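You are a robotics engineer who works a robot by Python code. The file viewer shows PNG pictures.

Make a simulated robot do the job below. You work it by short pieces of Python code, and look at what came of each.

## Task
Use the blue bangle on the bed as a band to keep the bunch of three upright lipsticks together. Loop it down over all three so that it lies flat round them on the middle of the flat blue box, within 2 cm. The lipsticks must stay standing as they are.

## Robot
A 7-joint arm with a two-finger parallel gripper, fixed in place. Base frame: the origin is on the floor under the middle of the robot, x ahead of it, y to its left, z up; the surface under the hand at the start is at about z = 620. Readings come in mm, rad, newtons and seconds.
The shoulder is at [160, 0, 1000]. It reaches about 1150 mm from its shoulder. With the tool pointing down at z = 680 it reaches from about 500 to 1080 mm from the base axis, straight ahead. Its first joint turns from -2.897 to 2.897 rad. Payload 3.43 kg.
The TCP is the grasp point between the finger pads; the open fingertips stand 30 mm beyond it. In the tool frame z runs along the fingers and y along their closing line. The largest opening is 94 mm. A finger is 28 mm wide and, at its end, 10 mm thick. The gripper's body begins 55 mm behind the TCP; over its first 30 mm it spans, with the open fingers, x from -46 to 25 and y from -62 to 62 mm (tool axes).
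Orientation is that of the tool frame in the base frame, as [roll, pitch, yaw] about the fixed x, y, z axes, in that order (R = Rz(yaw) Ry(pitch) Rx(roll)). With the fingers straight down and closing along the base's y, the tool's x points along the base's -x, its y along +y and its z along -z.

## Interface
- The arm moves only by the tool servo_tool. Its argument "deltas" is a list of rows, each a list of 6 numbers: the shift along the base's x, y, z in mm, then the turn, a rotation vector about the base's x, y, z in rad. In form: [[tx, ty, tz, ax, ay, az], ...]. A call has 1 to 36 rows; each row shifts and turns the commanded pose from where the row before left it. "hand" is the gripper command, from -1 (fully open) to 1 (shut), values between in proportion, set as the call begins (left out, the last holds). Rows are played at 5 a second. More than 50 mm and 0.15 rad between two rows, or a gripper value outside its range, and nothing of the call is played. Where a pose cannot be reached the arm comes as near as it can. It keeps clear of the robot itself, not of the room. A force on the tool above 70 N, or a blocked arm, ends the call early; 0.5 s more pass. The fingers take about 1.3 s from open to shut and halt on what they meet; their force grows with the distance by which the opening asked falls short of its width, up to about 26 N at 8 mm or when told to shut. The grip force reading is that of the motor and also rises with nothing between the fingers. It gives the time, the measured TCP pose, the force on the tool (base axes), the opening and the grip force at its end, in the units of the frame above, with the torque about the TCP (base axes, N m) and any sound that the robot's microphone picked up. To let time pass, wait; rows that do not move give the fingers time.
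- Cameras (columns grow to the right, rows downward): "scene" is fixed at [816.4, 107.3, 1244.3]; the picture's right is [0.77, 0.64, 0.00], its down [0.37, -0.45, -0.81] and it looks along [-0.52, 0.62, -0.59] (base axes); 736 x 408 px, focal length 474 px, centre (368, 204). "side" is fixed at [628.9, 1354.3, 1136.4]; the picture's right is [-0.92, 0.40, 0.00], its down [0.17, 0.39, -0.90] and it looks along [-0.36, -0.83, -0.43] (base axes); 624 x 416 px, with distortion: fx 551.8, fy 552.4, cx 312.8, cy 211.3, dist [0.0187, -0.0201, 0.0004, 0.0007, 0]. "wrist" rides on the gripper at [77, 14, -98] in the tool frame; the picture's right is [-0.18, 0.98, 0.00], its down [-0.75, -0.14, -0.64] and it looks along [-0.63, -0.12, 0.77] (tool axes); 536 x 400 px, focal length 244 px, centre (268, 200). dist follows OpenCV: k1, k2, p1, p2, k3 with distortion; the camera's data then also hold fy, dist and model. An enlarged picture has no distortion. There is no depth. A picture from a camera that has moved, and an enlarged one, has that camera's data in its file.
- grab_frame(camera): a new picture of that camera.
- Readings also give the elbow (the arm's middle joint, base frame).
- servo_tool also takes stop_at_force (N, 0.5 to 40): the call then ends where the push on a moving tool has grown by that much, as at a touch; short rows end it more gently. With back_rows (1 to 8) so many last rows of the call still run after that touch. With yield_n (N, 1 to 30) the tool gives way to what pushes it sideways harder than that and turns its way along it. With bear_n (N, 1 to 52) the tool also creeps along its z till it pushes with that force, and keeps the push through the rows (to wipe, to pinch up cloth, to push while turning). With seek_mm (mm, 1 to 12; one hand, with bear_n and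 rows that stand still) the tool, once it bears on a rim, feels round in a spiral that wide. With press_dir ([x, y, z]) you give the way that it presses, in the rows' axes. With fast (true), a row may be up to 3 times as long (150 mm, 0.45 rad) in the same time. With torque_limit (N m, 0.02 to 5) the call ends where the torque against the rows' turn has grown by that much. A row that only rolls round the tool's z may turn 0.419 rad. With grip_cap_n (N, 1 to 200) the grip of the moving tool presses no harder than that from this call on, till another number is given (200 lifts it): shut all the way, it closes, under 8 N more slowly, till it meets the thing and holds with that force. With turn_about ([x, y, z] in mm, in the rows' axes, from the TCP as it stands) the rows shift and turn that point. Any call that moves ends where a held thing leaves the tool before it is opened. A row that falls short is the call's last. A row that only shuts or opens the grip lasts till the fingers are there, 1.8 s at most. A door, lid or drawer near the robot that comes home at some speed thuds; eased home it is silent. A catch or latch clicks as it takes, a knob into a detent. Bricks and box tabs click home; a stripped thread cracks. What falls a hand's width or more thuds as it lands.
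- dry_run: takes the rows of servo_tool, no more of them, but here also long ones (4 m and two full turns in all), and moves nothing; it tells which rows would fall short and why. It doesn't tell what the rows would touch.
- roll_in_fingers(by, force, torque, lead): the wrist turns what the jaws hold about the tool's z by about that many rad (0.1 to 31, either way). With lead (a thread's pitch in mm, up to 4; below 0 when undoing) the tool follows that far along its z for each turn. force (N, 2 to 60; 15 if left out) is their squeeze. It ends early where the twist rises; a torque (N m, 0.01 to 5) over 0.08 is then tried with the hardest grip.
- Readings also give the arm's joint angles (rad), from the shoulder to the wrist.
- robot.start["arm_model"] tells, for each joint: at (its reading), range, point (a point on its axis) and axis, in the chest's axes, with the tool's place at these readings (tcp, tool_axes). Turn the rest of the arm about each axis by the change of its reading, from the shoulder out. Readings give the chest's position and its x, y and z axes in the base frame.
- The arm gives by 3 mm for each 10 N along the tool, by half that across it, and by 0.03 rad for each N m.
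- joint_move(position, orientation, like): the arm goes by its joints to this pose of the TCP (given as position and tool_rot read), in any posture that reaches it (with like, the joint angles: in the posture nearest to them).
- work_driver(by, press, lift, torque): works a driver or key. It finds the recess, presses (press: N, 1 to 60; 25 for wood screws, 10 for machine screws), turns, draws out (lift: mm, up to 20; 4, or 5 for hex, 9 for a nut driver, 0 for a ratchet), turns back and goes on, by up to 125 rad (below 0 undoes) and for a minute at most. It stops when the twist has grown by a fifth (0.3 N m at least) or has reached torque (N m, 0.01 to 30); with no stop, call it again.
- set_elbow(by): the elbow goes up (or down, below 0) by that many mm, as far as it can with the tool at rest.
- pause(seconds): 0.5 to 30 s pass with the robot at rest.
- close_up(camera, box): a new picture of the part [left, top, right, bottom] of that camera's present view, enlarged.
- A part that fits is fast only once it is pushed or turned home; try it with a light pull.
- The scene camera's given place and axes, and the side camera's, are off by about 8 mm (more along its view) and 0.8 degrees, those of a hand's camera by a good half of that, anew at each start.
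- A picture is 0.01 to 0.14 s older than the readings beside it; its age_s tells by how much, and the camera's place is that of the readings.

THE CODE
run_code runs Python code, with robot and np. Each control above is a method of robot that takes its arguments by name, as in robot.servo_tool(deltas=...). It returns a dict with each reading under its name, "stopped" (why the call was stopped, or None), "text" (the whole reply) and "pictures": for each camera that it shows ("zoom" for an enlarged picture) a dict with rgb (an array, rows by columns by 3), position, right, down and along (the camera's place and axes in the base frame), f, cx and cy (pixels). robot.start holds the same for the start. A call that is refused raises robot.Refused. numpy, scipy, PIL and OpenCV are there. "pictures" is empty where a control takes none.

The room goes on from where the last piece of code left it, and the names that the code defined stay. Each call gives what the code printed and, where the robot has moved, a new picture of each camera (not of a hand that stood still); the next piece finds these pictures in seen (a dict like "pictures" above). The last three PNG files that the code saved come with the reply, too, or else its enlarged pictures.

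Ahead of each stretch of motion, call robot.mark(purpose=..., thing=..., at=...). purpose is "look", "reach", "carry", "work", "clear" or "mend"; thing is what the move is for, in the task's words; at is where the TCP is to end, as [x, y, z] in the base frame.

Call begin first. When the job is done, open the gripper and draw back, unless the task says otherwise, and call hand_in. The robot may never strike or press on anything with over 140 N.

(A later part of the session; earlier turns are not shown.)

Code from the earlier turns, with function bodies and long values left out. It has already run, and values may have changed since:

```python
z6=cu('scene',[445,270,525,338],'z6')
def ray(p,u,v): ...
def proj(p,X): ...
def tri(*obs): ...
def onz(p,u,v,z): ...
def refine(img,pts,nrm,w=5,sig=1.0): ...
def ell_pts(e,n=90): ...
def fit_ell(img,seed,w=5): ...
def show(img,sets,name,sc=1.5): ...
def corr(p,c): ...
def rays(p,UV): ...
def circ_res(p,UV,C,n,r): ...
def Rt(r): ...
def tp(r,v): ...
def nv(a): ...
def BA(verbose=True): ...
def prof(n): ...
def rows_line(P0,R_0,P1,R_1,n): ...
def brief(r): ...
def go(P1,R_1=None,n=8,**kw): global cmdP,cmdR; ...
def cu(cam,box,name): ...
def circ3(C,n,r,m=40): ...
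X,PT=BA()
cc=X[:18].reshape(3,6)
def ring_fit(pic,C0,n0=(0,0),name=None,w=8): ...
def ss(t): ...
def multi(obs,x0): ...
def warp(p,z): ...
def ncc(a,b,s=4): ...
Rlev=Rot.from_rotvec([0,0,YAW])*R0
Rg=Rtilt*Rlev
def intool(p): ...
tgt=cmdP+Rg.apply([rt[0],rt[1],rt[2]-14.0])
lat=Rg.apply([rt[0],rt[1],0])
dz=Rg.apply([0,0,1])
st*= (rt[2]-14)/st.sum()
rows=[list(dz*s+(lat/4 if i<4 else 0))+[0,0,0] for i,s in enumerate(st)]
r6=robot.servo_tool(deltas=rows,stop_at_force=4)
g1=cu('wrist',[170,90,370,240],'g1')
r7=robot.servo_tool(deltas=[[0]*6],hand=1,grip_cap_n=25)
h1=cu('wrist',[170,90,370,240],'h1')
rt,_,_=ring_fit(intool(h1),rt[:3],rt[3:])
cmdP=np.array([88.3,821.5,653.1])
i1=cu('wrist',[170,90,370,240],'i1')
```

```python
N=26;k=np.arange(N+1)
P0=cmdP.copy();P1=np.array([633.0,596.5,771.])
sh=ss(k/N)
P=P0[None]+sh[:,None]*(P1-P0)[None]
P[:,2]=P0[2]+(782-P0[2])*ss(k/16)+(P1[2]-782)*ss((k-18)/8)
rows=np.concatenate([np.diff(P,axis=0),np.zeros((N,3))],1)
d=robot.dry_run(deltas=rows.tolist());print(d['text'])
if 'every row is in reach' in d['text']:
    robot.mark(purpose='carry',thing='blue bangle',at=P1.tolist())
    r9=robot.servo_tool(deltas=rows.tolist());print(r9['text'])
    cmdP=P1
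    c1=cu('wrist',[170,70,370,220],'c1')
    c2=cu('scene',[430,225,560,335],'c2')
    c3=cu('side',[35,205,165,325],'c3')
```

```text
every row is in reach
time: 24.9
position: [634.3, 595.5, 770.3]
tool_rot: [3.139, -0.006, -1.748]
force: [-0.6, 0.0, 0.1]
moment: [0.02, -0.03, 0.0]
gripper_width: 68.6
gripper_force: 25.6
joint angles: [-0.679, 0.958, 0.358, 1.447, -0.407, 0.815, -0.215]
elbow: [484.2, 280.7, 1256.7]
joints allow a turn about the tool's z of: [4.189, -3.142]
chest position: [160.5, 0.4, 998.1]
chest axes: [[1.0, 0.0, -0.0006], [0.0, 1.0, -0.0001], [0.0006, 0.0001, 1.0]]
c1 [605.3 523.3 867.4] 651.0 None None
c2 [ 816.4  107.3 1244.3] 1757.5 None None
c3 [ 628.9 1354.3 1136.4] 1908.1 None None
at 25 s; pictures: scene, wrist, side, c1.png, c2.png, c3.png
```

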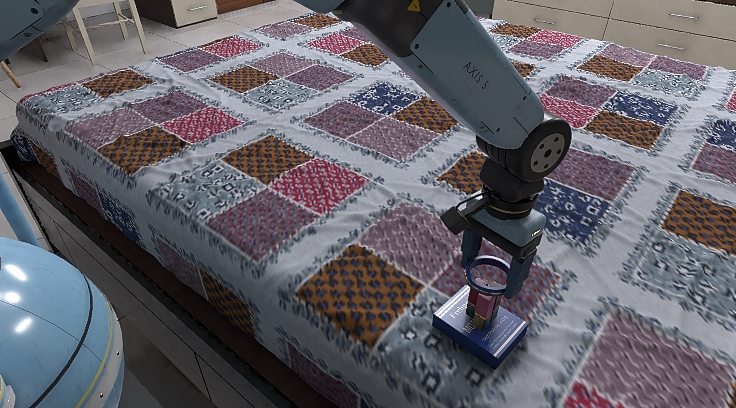

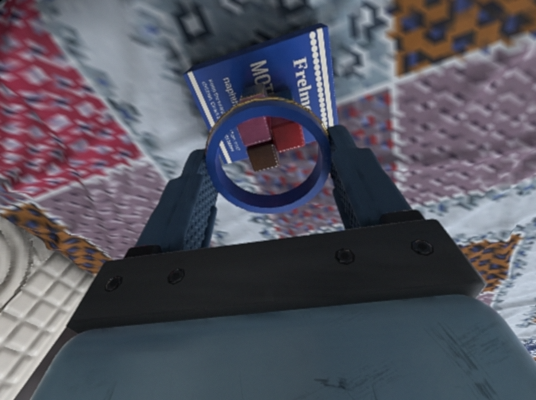

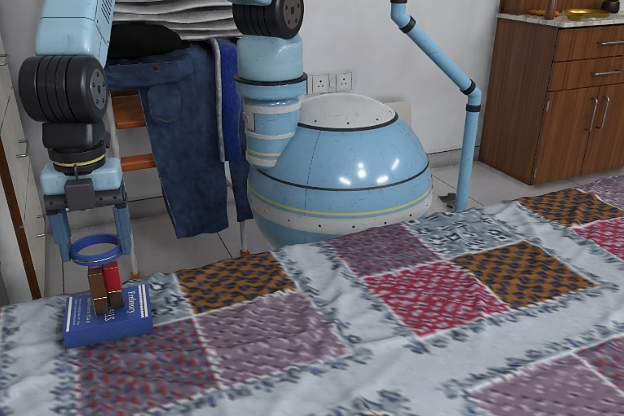

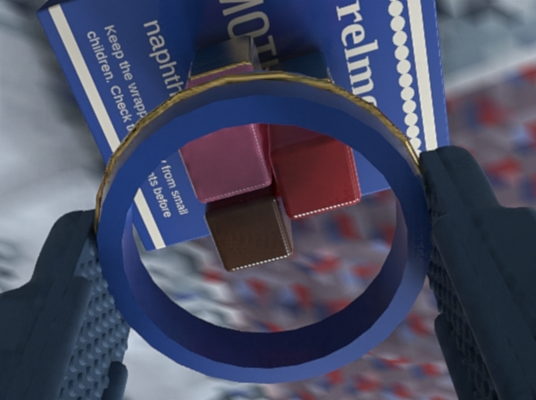

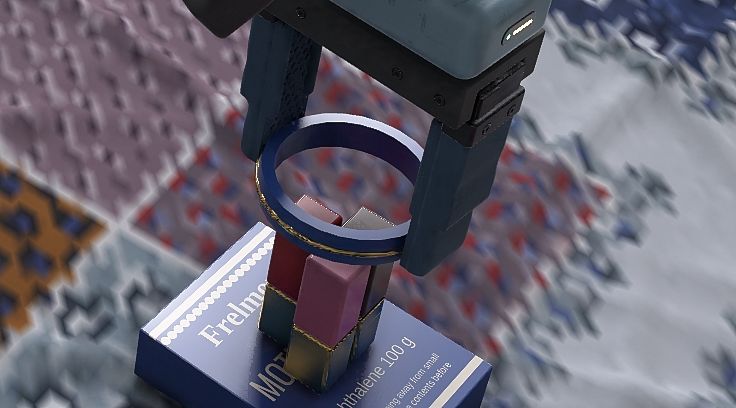

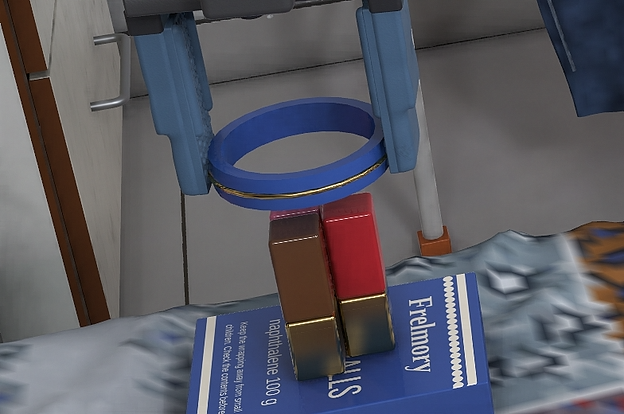

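```python
j2=robot.close_up(camera='scene',box=[447,245,527,313])['pictures']['zoom']
j3=robot.close_up(camera='side',box=[48,222,152,291])['pictures']['zoom']
j1=robot.close_up(camera='wrist',box=[215,105,325,187])['pictures']['zoom']
rt3,oc1,ic1=ring_fit(intool(c1),rt[:3],rt[3:])
Cw=multi([(corr(c1,cc[2]),oc1,ic1)],[634,595,753,0,0])
L=np.array([PT[k] for k in ('red','brown','pink')])
for p,c,nm in ((j1,2,'a'),(j2,0,'b'),(j3,1,'c')):
    q=corr(p,cc[c]);print(proj(q,L))
    show(p['rgb'],[proj(q,circ3(Cw[:3],nv(Cw[3:]),X[23])),proj(q,circ3(Cw[:3],nv(Cw[3:]),X[24])),proj(q,L)],nm,1.0)
```

```text
ring [ 1.348 -0.334 17.448 -0.     0.   ] rms 0.42836124889654537
[633.272 594.897 752.596   0.      0.004] 0.42811198655291777
[[359.72  155.082]
 [230.932 260.529]
 [187.617 122.743]]
[[323.071 231.043]
 [418.728 251.848]
 [369.843 296.91 ]]
[[375.853 257.532]
 [281.048 292.959]
 [284.497 248.248]]
at 25 s; pictures: a.png, b.png, c.png
```

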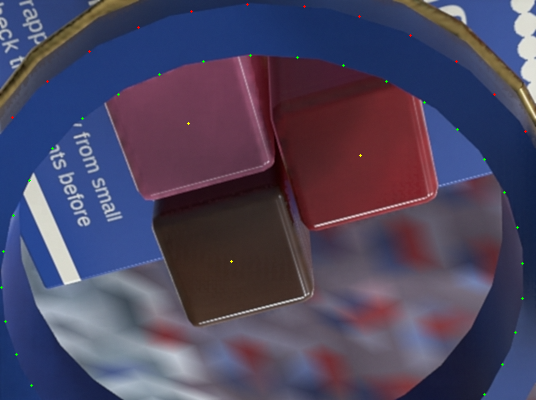

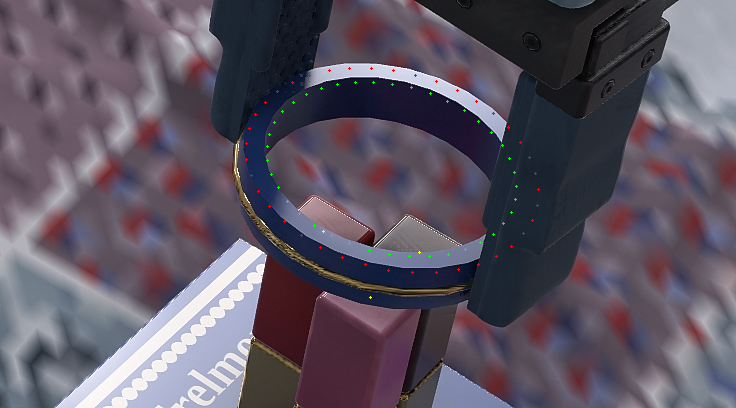

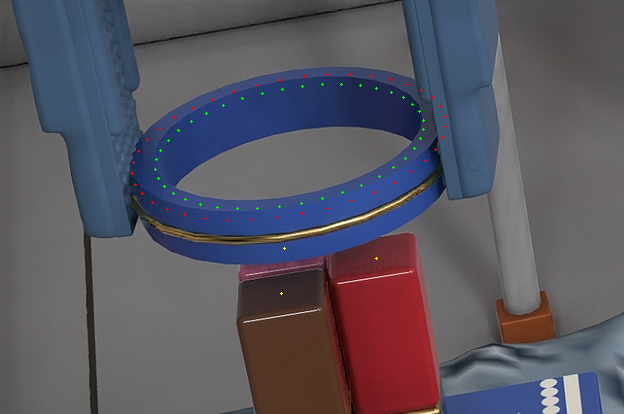

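```python
def edge_pts(p,q,C,n,r,mask,w=3):
    P3=circ3(C,n,r,120);P=proj(q,P3);T=np.roll(P,-1,0)-np.roll(P,1,0);Nn=np.stack([T[:,1],-T[:,0]],1);Nn/=np.linalg.norm(Nn,axis=1)[:,None]
    Q,s=refine(p['rgb'],P,Nn,w);ok=(s>5)&mask(P)
    return Q[ok]
x=np.array([633.3,594.9,754.7,0,0])
for it in range(3):
    obs=[]
    for p,c,m in ((j2,0,lambda P:P[:,0]<478),(j3,1,lambda P:P[:,0]<430)):
        q=corr(p,cc[c]);obs.append((q,edge_pts(p,q,x[:3],nv(x[3:]),X[23],m),edge_pts(p,q,x[:3],nv(x[3:]),X[24],m)))
    x=multi(obs,x)
Cf=x
show(j2['rgb'],obs[0][1:],'b');
# lipstick squares
def sq(c,a,h,rr=1.5):
    out=[]
    for k in range(4):
        b=a+k*np.pi/2;R=np.array([[np.cos(b),-np.sin(b)],[np.sin(b),np.cos(b)]])
        pts=[[h,t] for t in np.linspace(-h+rr,h-rr,7)]+[[h-rr+rr*np.cos(t),h-rr+rr*np.sin(t)] for t in (.4,.785,1.17)]
        out+=list(np.array(pts)@R.T)
    out=np.array(out);return np.c_[out+c[:2],np.full(len(out),c[2])]
ang=np.arctan2(*(PT['brown']-PT['pink'])[[1,0]])
SQ=np.concatenate([sq(c,ang,10.2) for c in L])
from scipy.optimize import minimize
m=minimize(lambda c:np.linalg.norm(SQ[:,:2]-c,axis=1).max(),L[:,:2].mean(0),method='Nelder-Mead');print('bunch',m.x,m.fun,'ring',Cf[:3],'offset',m.x-Cf[:2])
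show(j1['rgb'],[proj(corr(j1,cc[2]),SQ),proj(corr(j1,cc[2]),SQ+(Cw[:3]-Cf[:3])+(j1['position']-c1['position']))],'a',1.8)
show(z6['rgb'],[proj(corr(z6,cc[0]),SQ),proj(corr(z6,cc[0]),SQ-[0,0,70])],'c',1.5)
print(j1['position'],c1['position'])
```

```text
[633.202 594.305 754.556   0.001   0.002] 0.6442385421627949
[633.126 594.191 754.507   0.      0.002] 0.7676688526764448
[633.112 594.199 754.506   0.      0.002] 0.7670204032293025
bunch [633.739 595.381] 26.274653692854656 ring [633.112 594.199 754.506] offset [0.627 1.182]
[605.3 523.3 867.4] [605.3 523.3 867.4]
at 25 s; pictures: b.png, a.png, c.png
```

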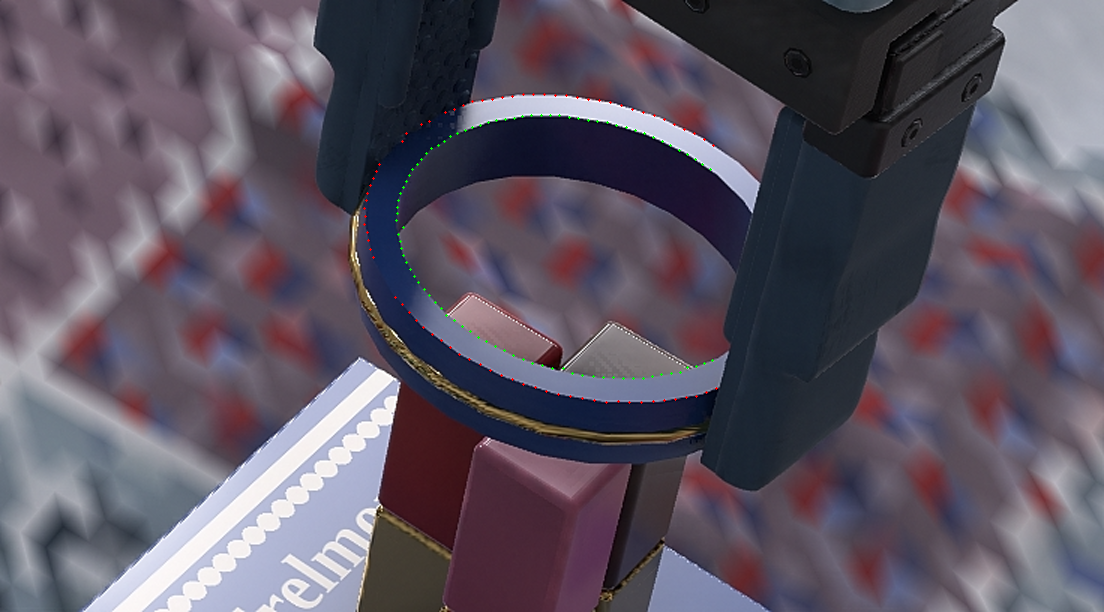

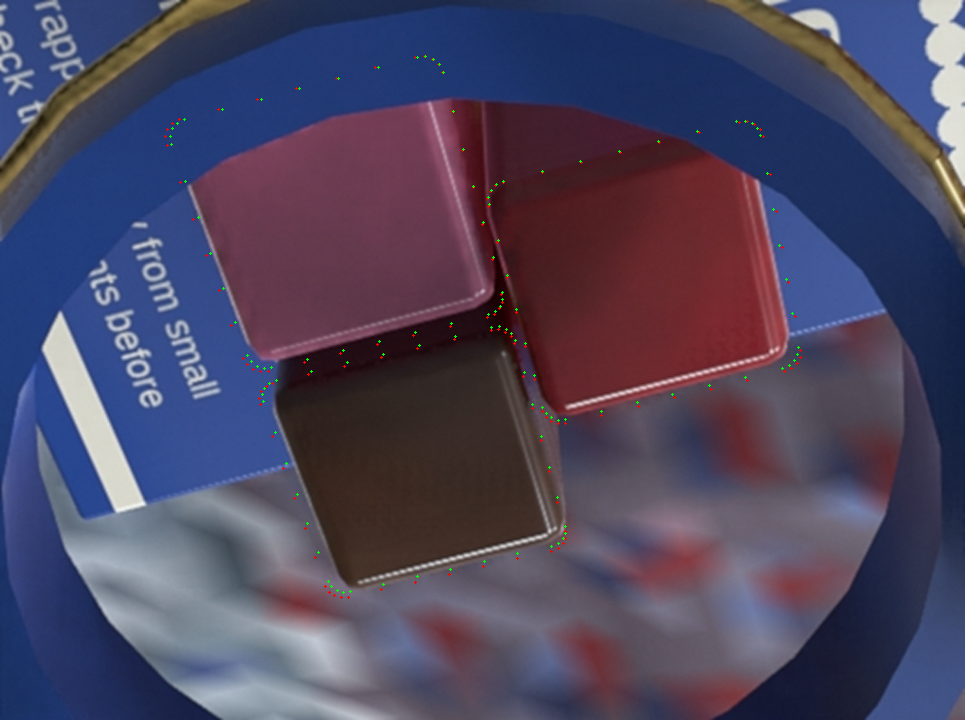

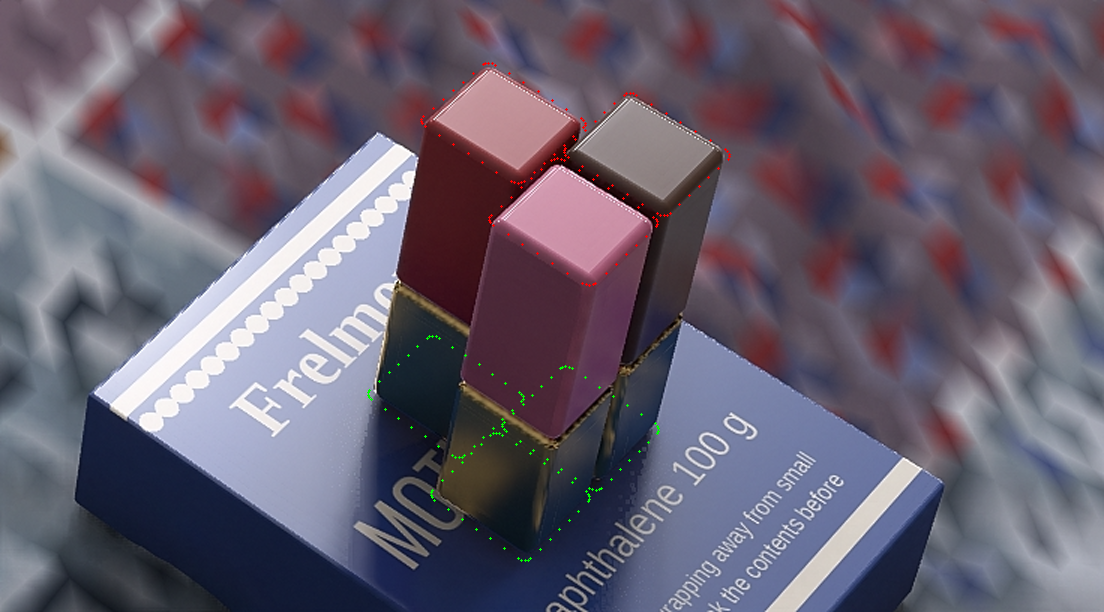

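```python
bunch=m.x.copy()
off=bunch-Cf[:2]
robot.mark(purpose='carry',thing='blue bangle',at=[633.6,597.7,680.])
r10=go(cmdP+[off[0],off[1],-18],None,5)
def measure(x0):
    global j1,j2,j3
    j2=robot.close_up(camera='scene',box=[445,258,525,326])['pictures']['zoom']
    j3=robot.close_up(camera='side',box=[50,238,154,307])['pictures']['zoom']
    j1=robot.close_up(camera='wrist',box=[170,80,370,230])['pictures']['zoom']
    x=np.array(x0,float)
    for w in (7,5,3,3):
        obs=[]
        for p,c in ((j2,0),(j3,1)):
            q=corr(p,cc[c]);u=proj(q,x[:3])[0,0];mk=lambda P:P[:,0]<u+(85 if c==0 else 138)
            obs.append((q,edge_pts(p,q,x[:3],nv(x[3:]),X[23],mk,w),edge_pts(p,q,x[:3],nv(x[3:]),X[24],mk,w)))
        x=multi(obs,x)
    show(j2['rgb'],obs[0][1:],'b',1.2);show(j3['rgb'],obs[1][1:],'c',1.2);show(j1['rgb'],[],'a',1.2)
    print('offset',bunch-x[:2]);return x
Cf2=measure([*bunch,Cf[2]-18,0,0])
```

```text
{'time': 26.4, 'position': [633.3, 596.7, 754.1], 'tool_rot': [3.139, -0.006, -1.747], 'force': [-0.1, 0.1, 0.2], 'moment': [0.0, -0.03, 0.0], 'gripper_width': 68.6, 'gripper_force': 26.2, 'stopped': None} []
[633.484 594.612 737.393  -0.007  -0.008] 3.322711461476039
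[633.197 593.975 737.947  -0.002   0.001] 1.0306462707434578
[633.129 593.931 737.96   -0.      0.002] 0.728968010745781
[633.127 593.934 737.96   -0.      0.002] 0.7258119392144713
offset [0.611 1.448]
at 26 s; pictures: scene, wrist, side, b.png, c.png, a.png
```

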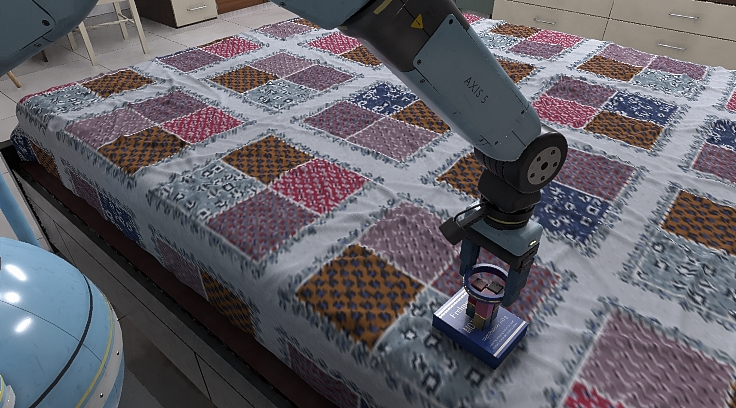

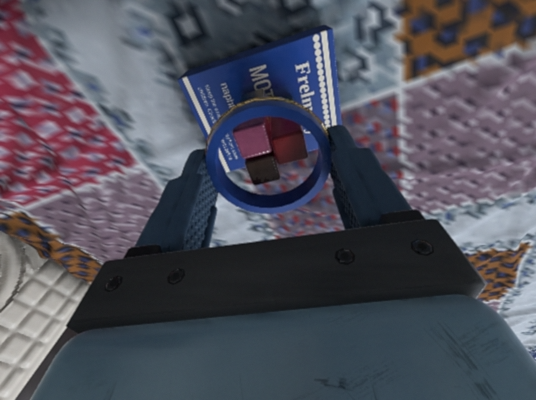

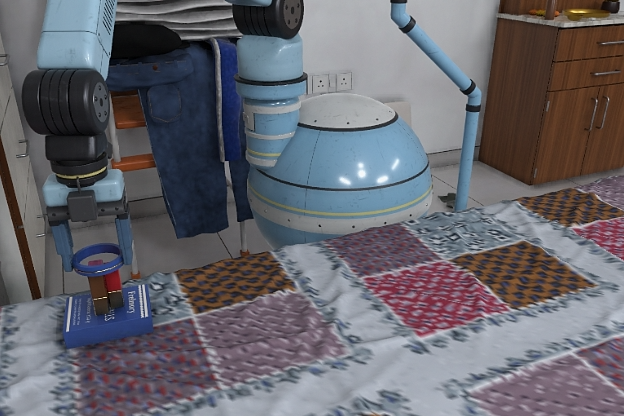

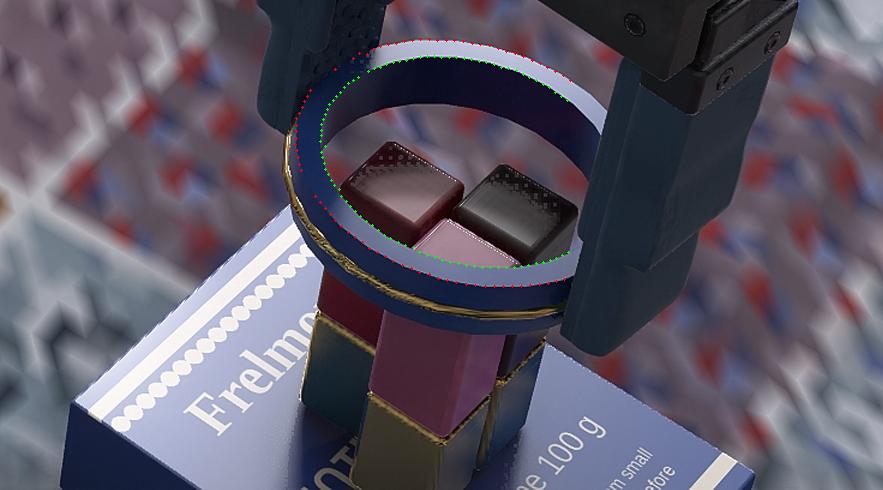

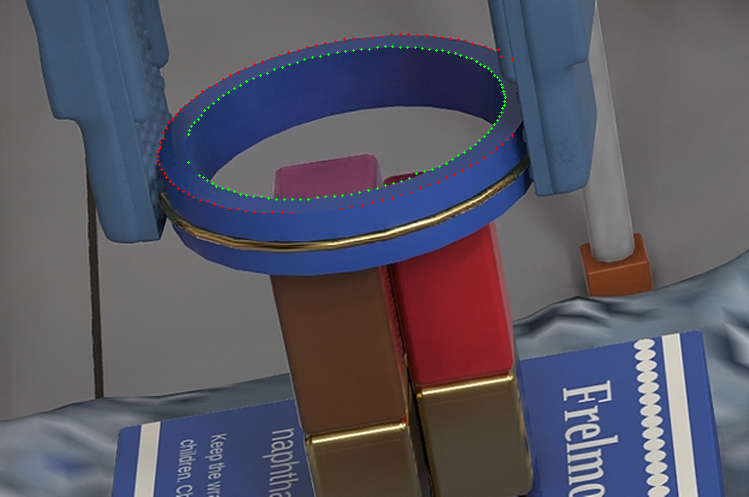

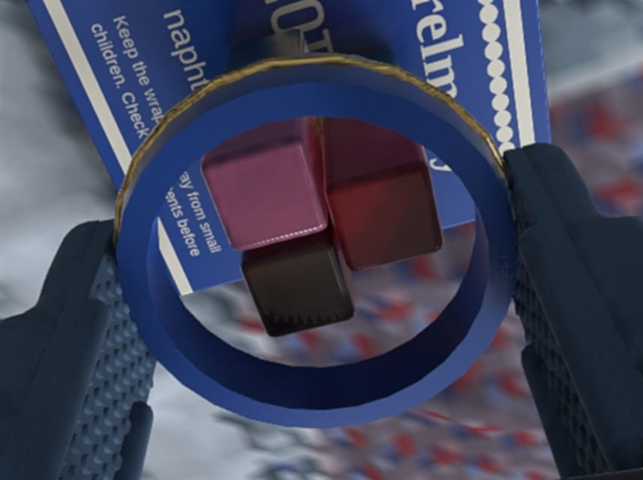

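```python
st=[1.5,2.5,3.5]+[4.9]*12+[3.5,2.5,1.5,1.1,1.0,1.0]
print(sum(st))
rows=[[0,0,-s,0,0,0] for s in st]
rows[0][:2]=[.3,.7];rows[1][:2]=[.2,.5]
robot.mark(purpose='carry',thing='blue bangle',at=[634.1,598.,679.])
r11=robot.servo_tool(deltas=rows,stop_at_force=3);brief(r11)
k1=cu('wrist',[150,60,390,240],'k1')
k2=cu('scene',[430,260,550,360],'k2')
k3=cu('side',[50,245,170,345],'k3')
```

```text
76.9
{'time': 30.8, 'position': [636.2, 598.8, 679.8], 'tool_rot': [3.141, -0.003, -1.75], 'force': [1.3, -0.9, 2.0], 'moment': [0.02, -0.06, 0.02], 'gripper_width': 68.6, 'gripper_force': 25.7, 'stopped': "stopped in row 20: the force on the tool changed by as much as was asked; the commanded pose now lies on the row's line, as far along as the tool got"} []
k1 [606.6 525.5 776.5] 542.5 None None
k2 [ 816.4  107.3 1244.3] 1933.2 None None
k3 [ 628.9 1354.3 1136.4] 2289.1 None None
at 31 s; pictures: scene, wrist, side, k1.png, k2.png, k3.png
```

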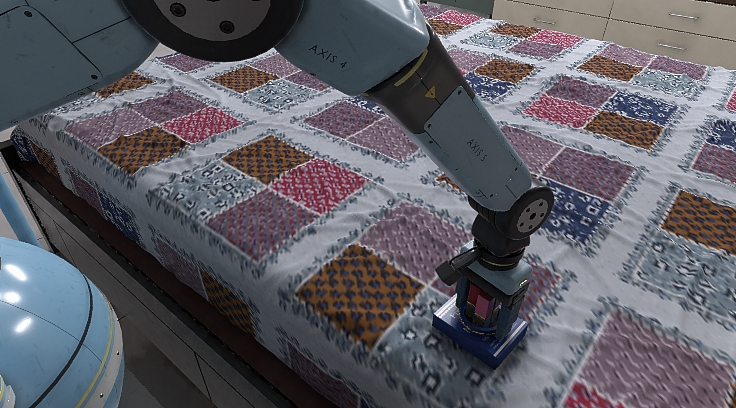

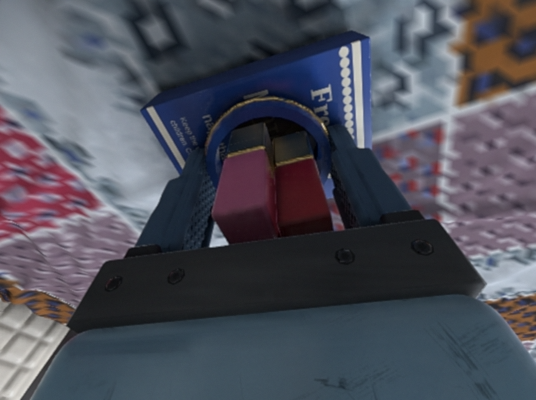

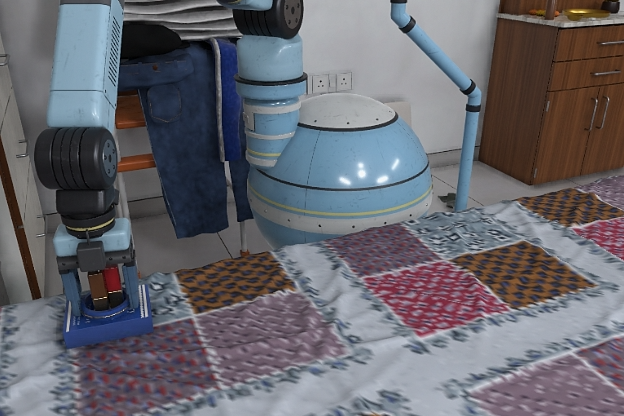

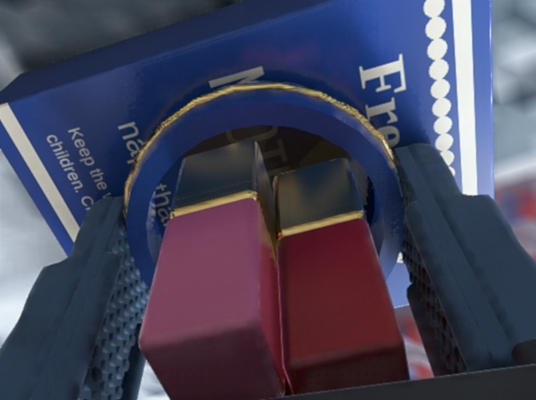

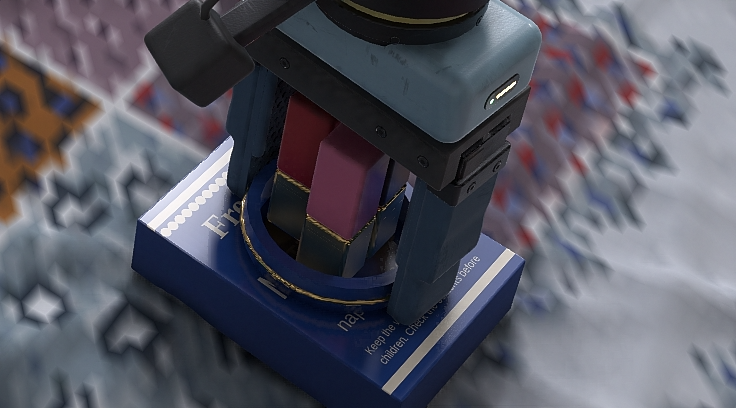

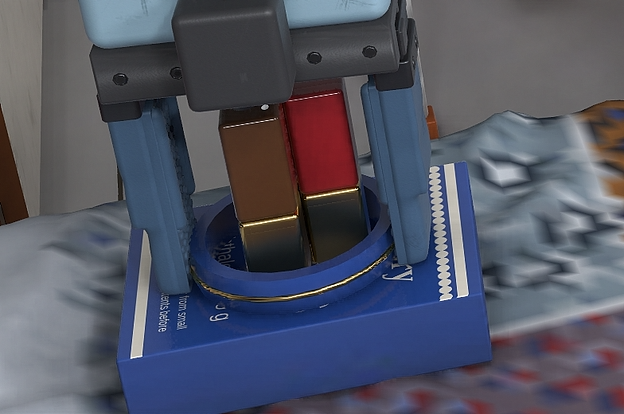

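```python
cmdP=np.array([635.,598.,679.8])
robot.mark(purpose='clear',thing='blue bangle',at=[635,598,830])
r12=robot.servo_tool(deltas=[[0]*6],hand=-1);brief(r12)
if r12['gripper_width']>85:
    r13=go([635,598,830],None,10)
l1=cu('wrist',[190,20,370,155],'l1')
l2=cu('scene',[420,260,540,380],'l2')
l3=cu('side',[50,245,170,355],'l3')
```

```text
{'time': 31.8, 'position': [635.8, 598.5, 680.0], 'tool_rot': [-3.141, -0.004, -1.746], 'force': [0.6, -0.5, 0.2], 'moment': [0.04, 0.0, 0.04], 'gripper_width': 93.3, 'gripper_force': 0.1, 'stopped': None} []
{'time': 34.1, 'position': [635.1, 597.7, 830.3], 'tool_rot': [3.14, -0.004, -1.746], 'force': [0.0, 0.5, -0.3], 'moment': [0.01, 0.0, 0.0], 'gripper_width': 93.3, 'gripper_force': 0.0, 'stopped': None} []
l1 [606.3 525.3 927.2] 723.3 None None
l2 [ 816.4  107.3 1244.3] 1611.0 None None
l3 [ 628.9 1354.3 1136.4] 2082.1 None None
at 34 s; pictures: scene, wrist, side, l1.png, l2.png, l3.png
```

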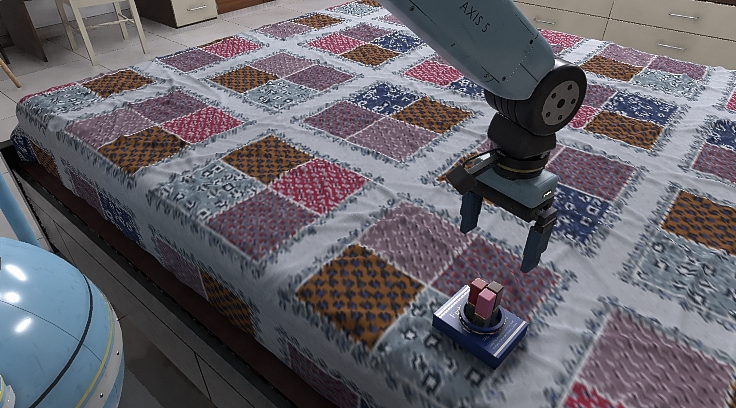

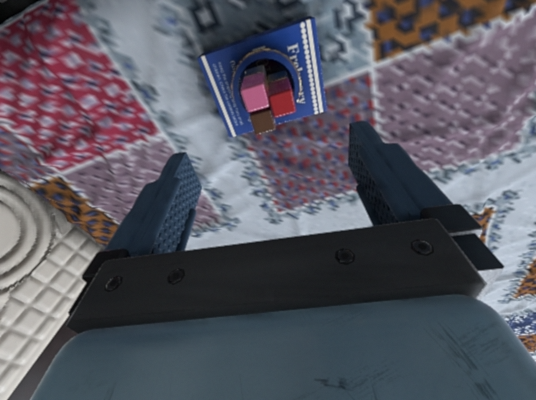

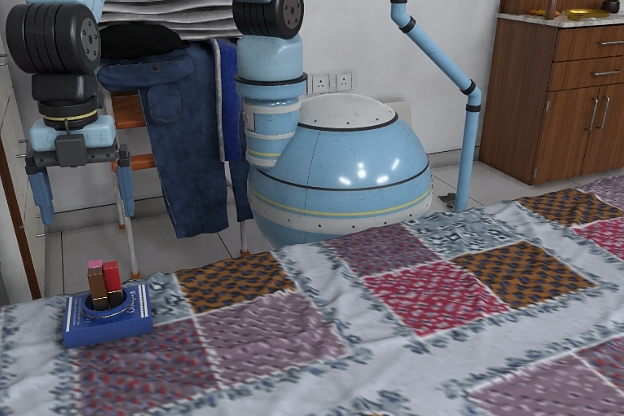

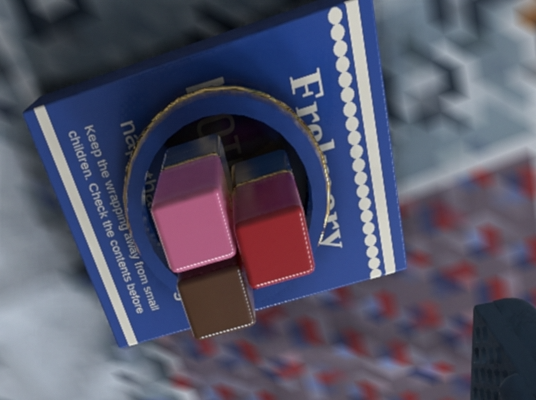

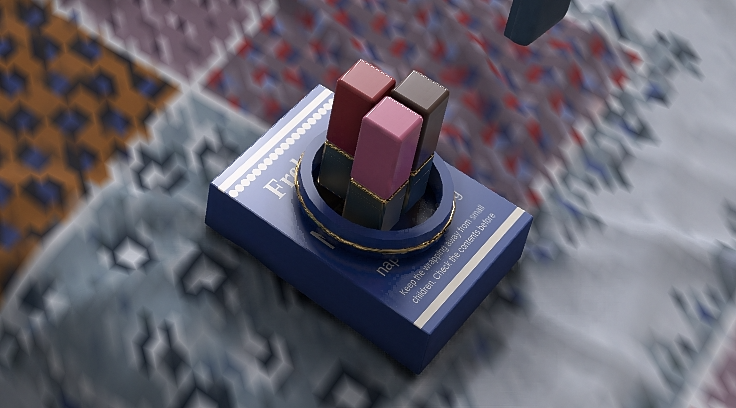

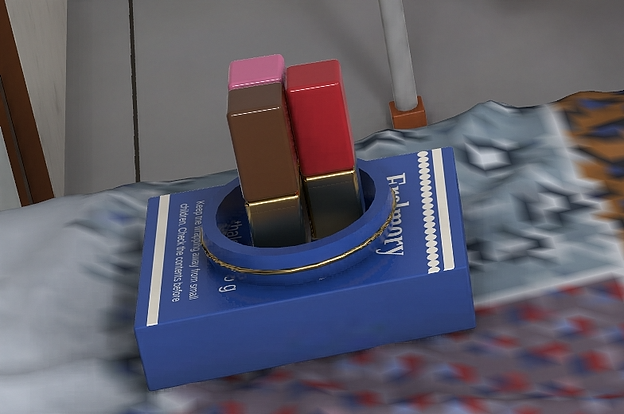

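```python
x=np.array([634.5,596,663.3,0,0])
for w in (4,3,2):
    obs=[]
    for p,c,mk in ((l2,0,lambda P:(P[:,1]>200)|(P[:,0]<320)|(P[:,0]>440)),(l3,1,lambda P:(P[:,1]>228)|(P[:,0]<235)|(P[:,0]>366))):
        q=corr(p,cc[c]);obs.append((q,edge_pts(p,q,x[:3],nv(x[3:]),X[23],mk,w),edge_pts(p,q,x[:3],nv(x[3:]),X[24],mk,w)))
    x=multi(obs,x)
mid=np.mean([PT[k] for k in ('c1','c2','c3','c4')],0);print('box middle',mid,'ring top - middle',x[:3]-mid,'tilt deg',np.degrees(np.hypot(*x[3:])))
```

```text
[634.292 596.075 664.245  -0.001   0.004] 0.9085188646722756
[634.267 596.073 664.288  -0.001   0.006] 0.7428861385163008
[634.255 596.056 664.28   -0.      0.006] 0.5430268728386247
box middle [633.498 595.012 649.281] ring top - middle [ 0.757  1.044 14.999] tilt deg 0.3258564969920751
at 34 s; pictures: none, as the robot has not moved
```

Request:
hand_in()

```text
Handed in.
```

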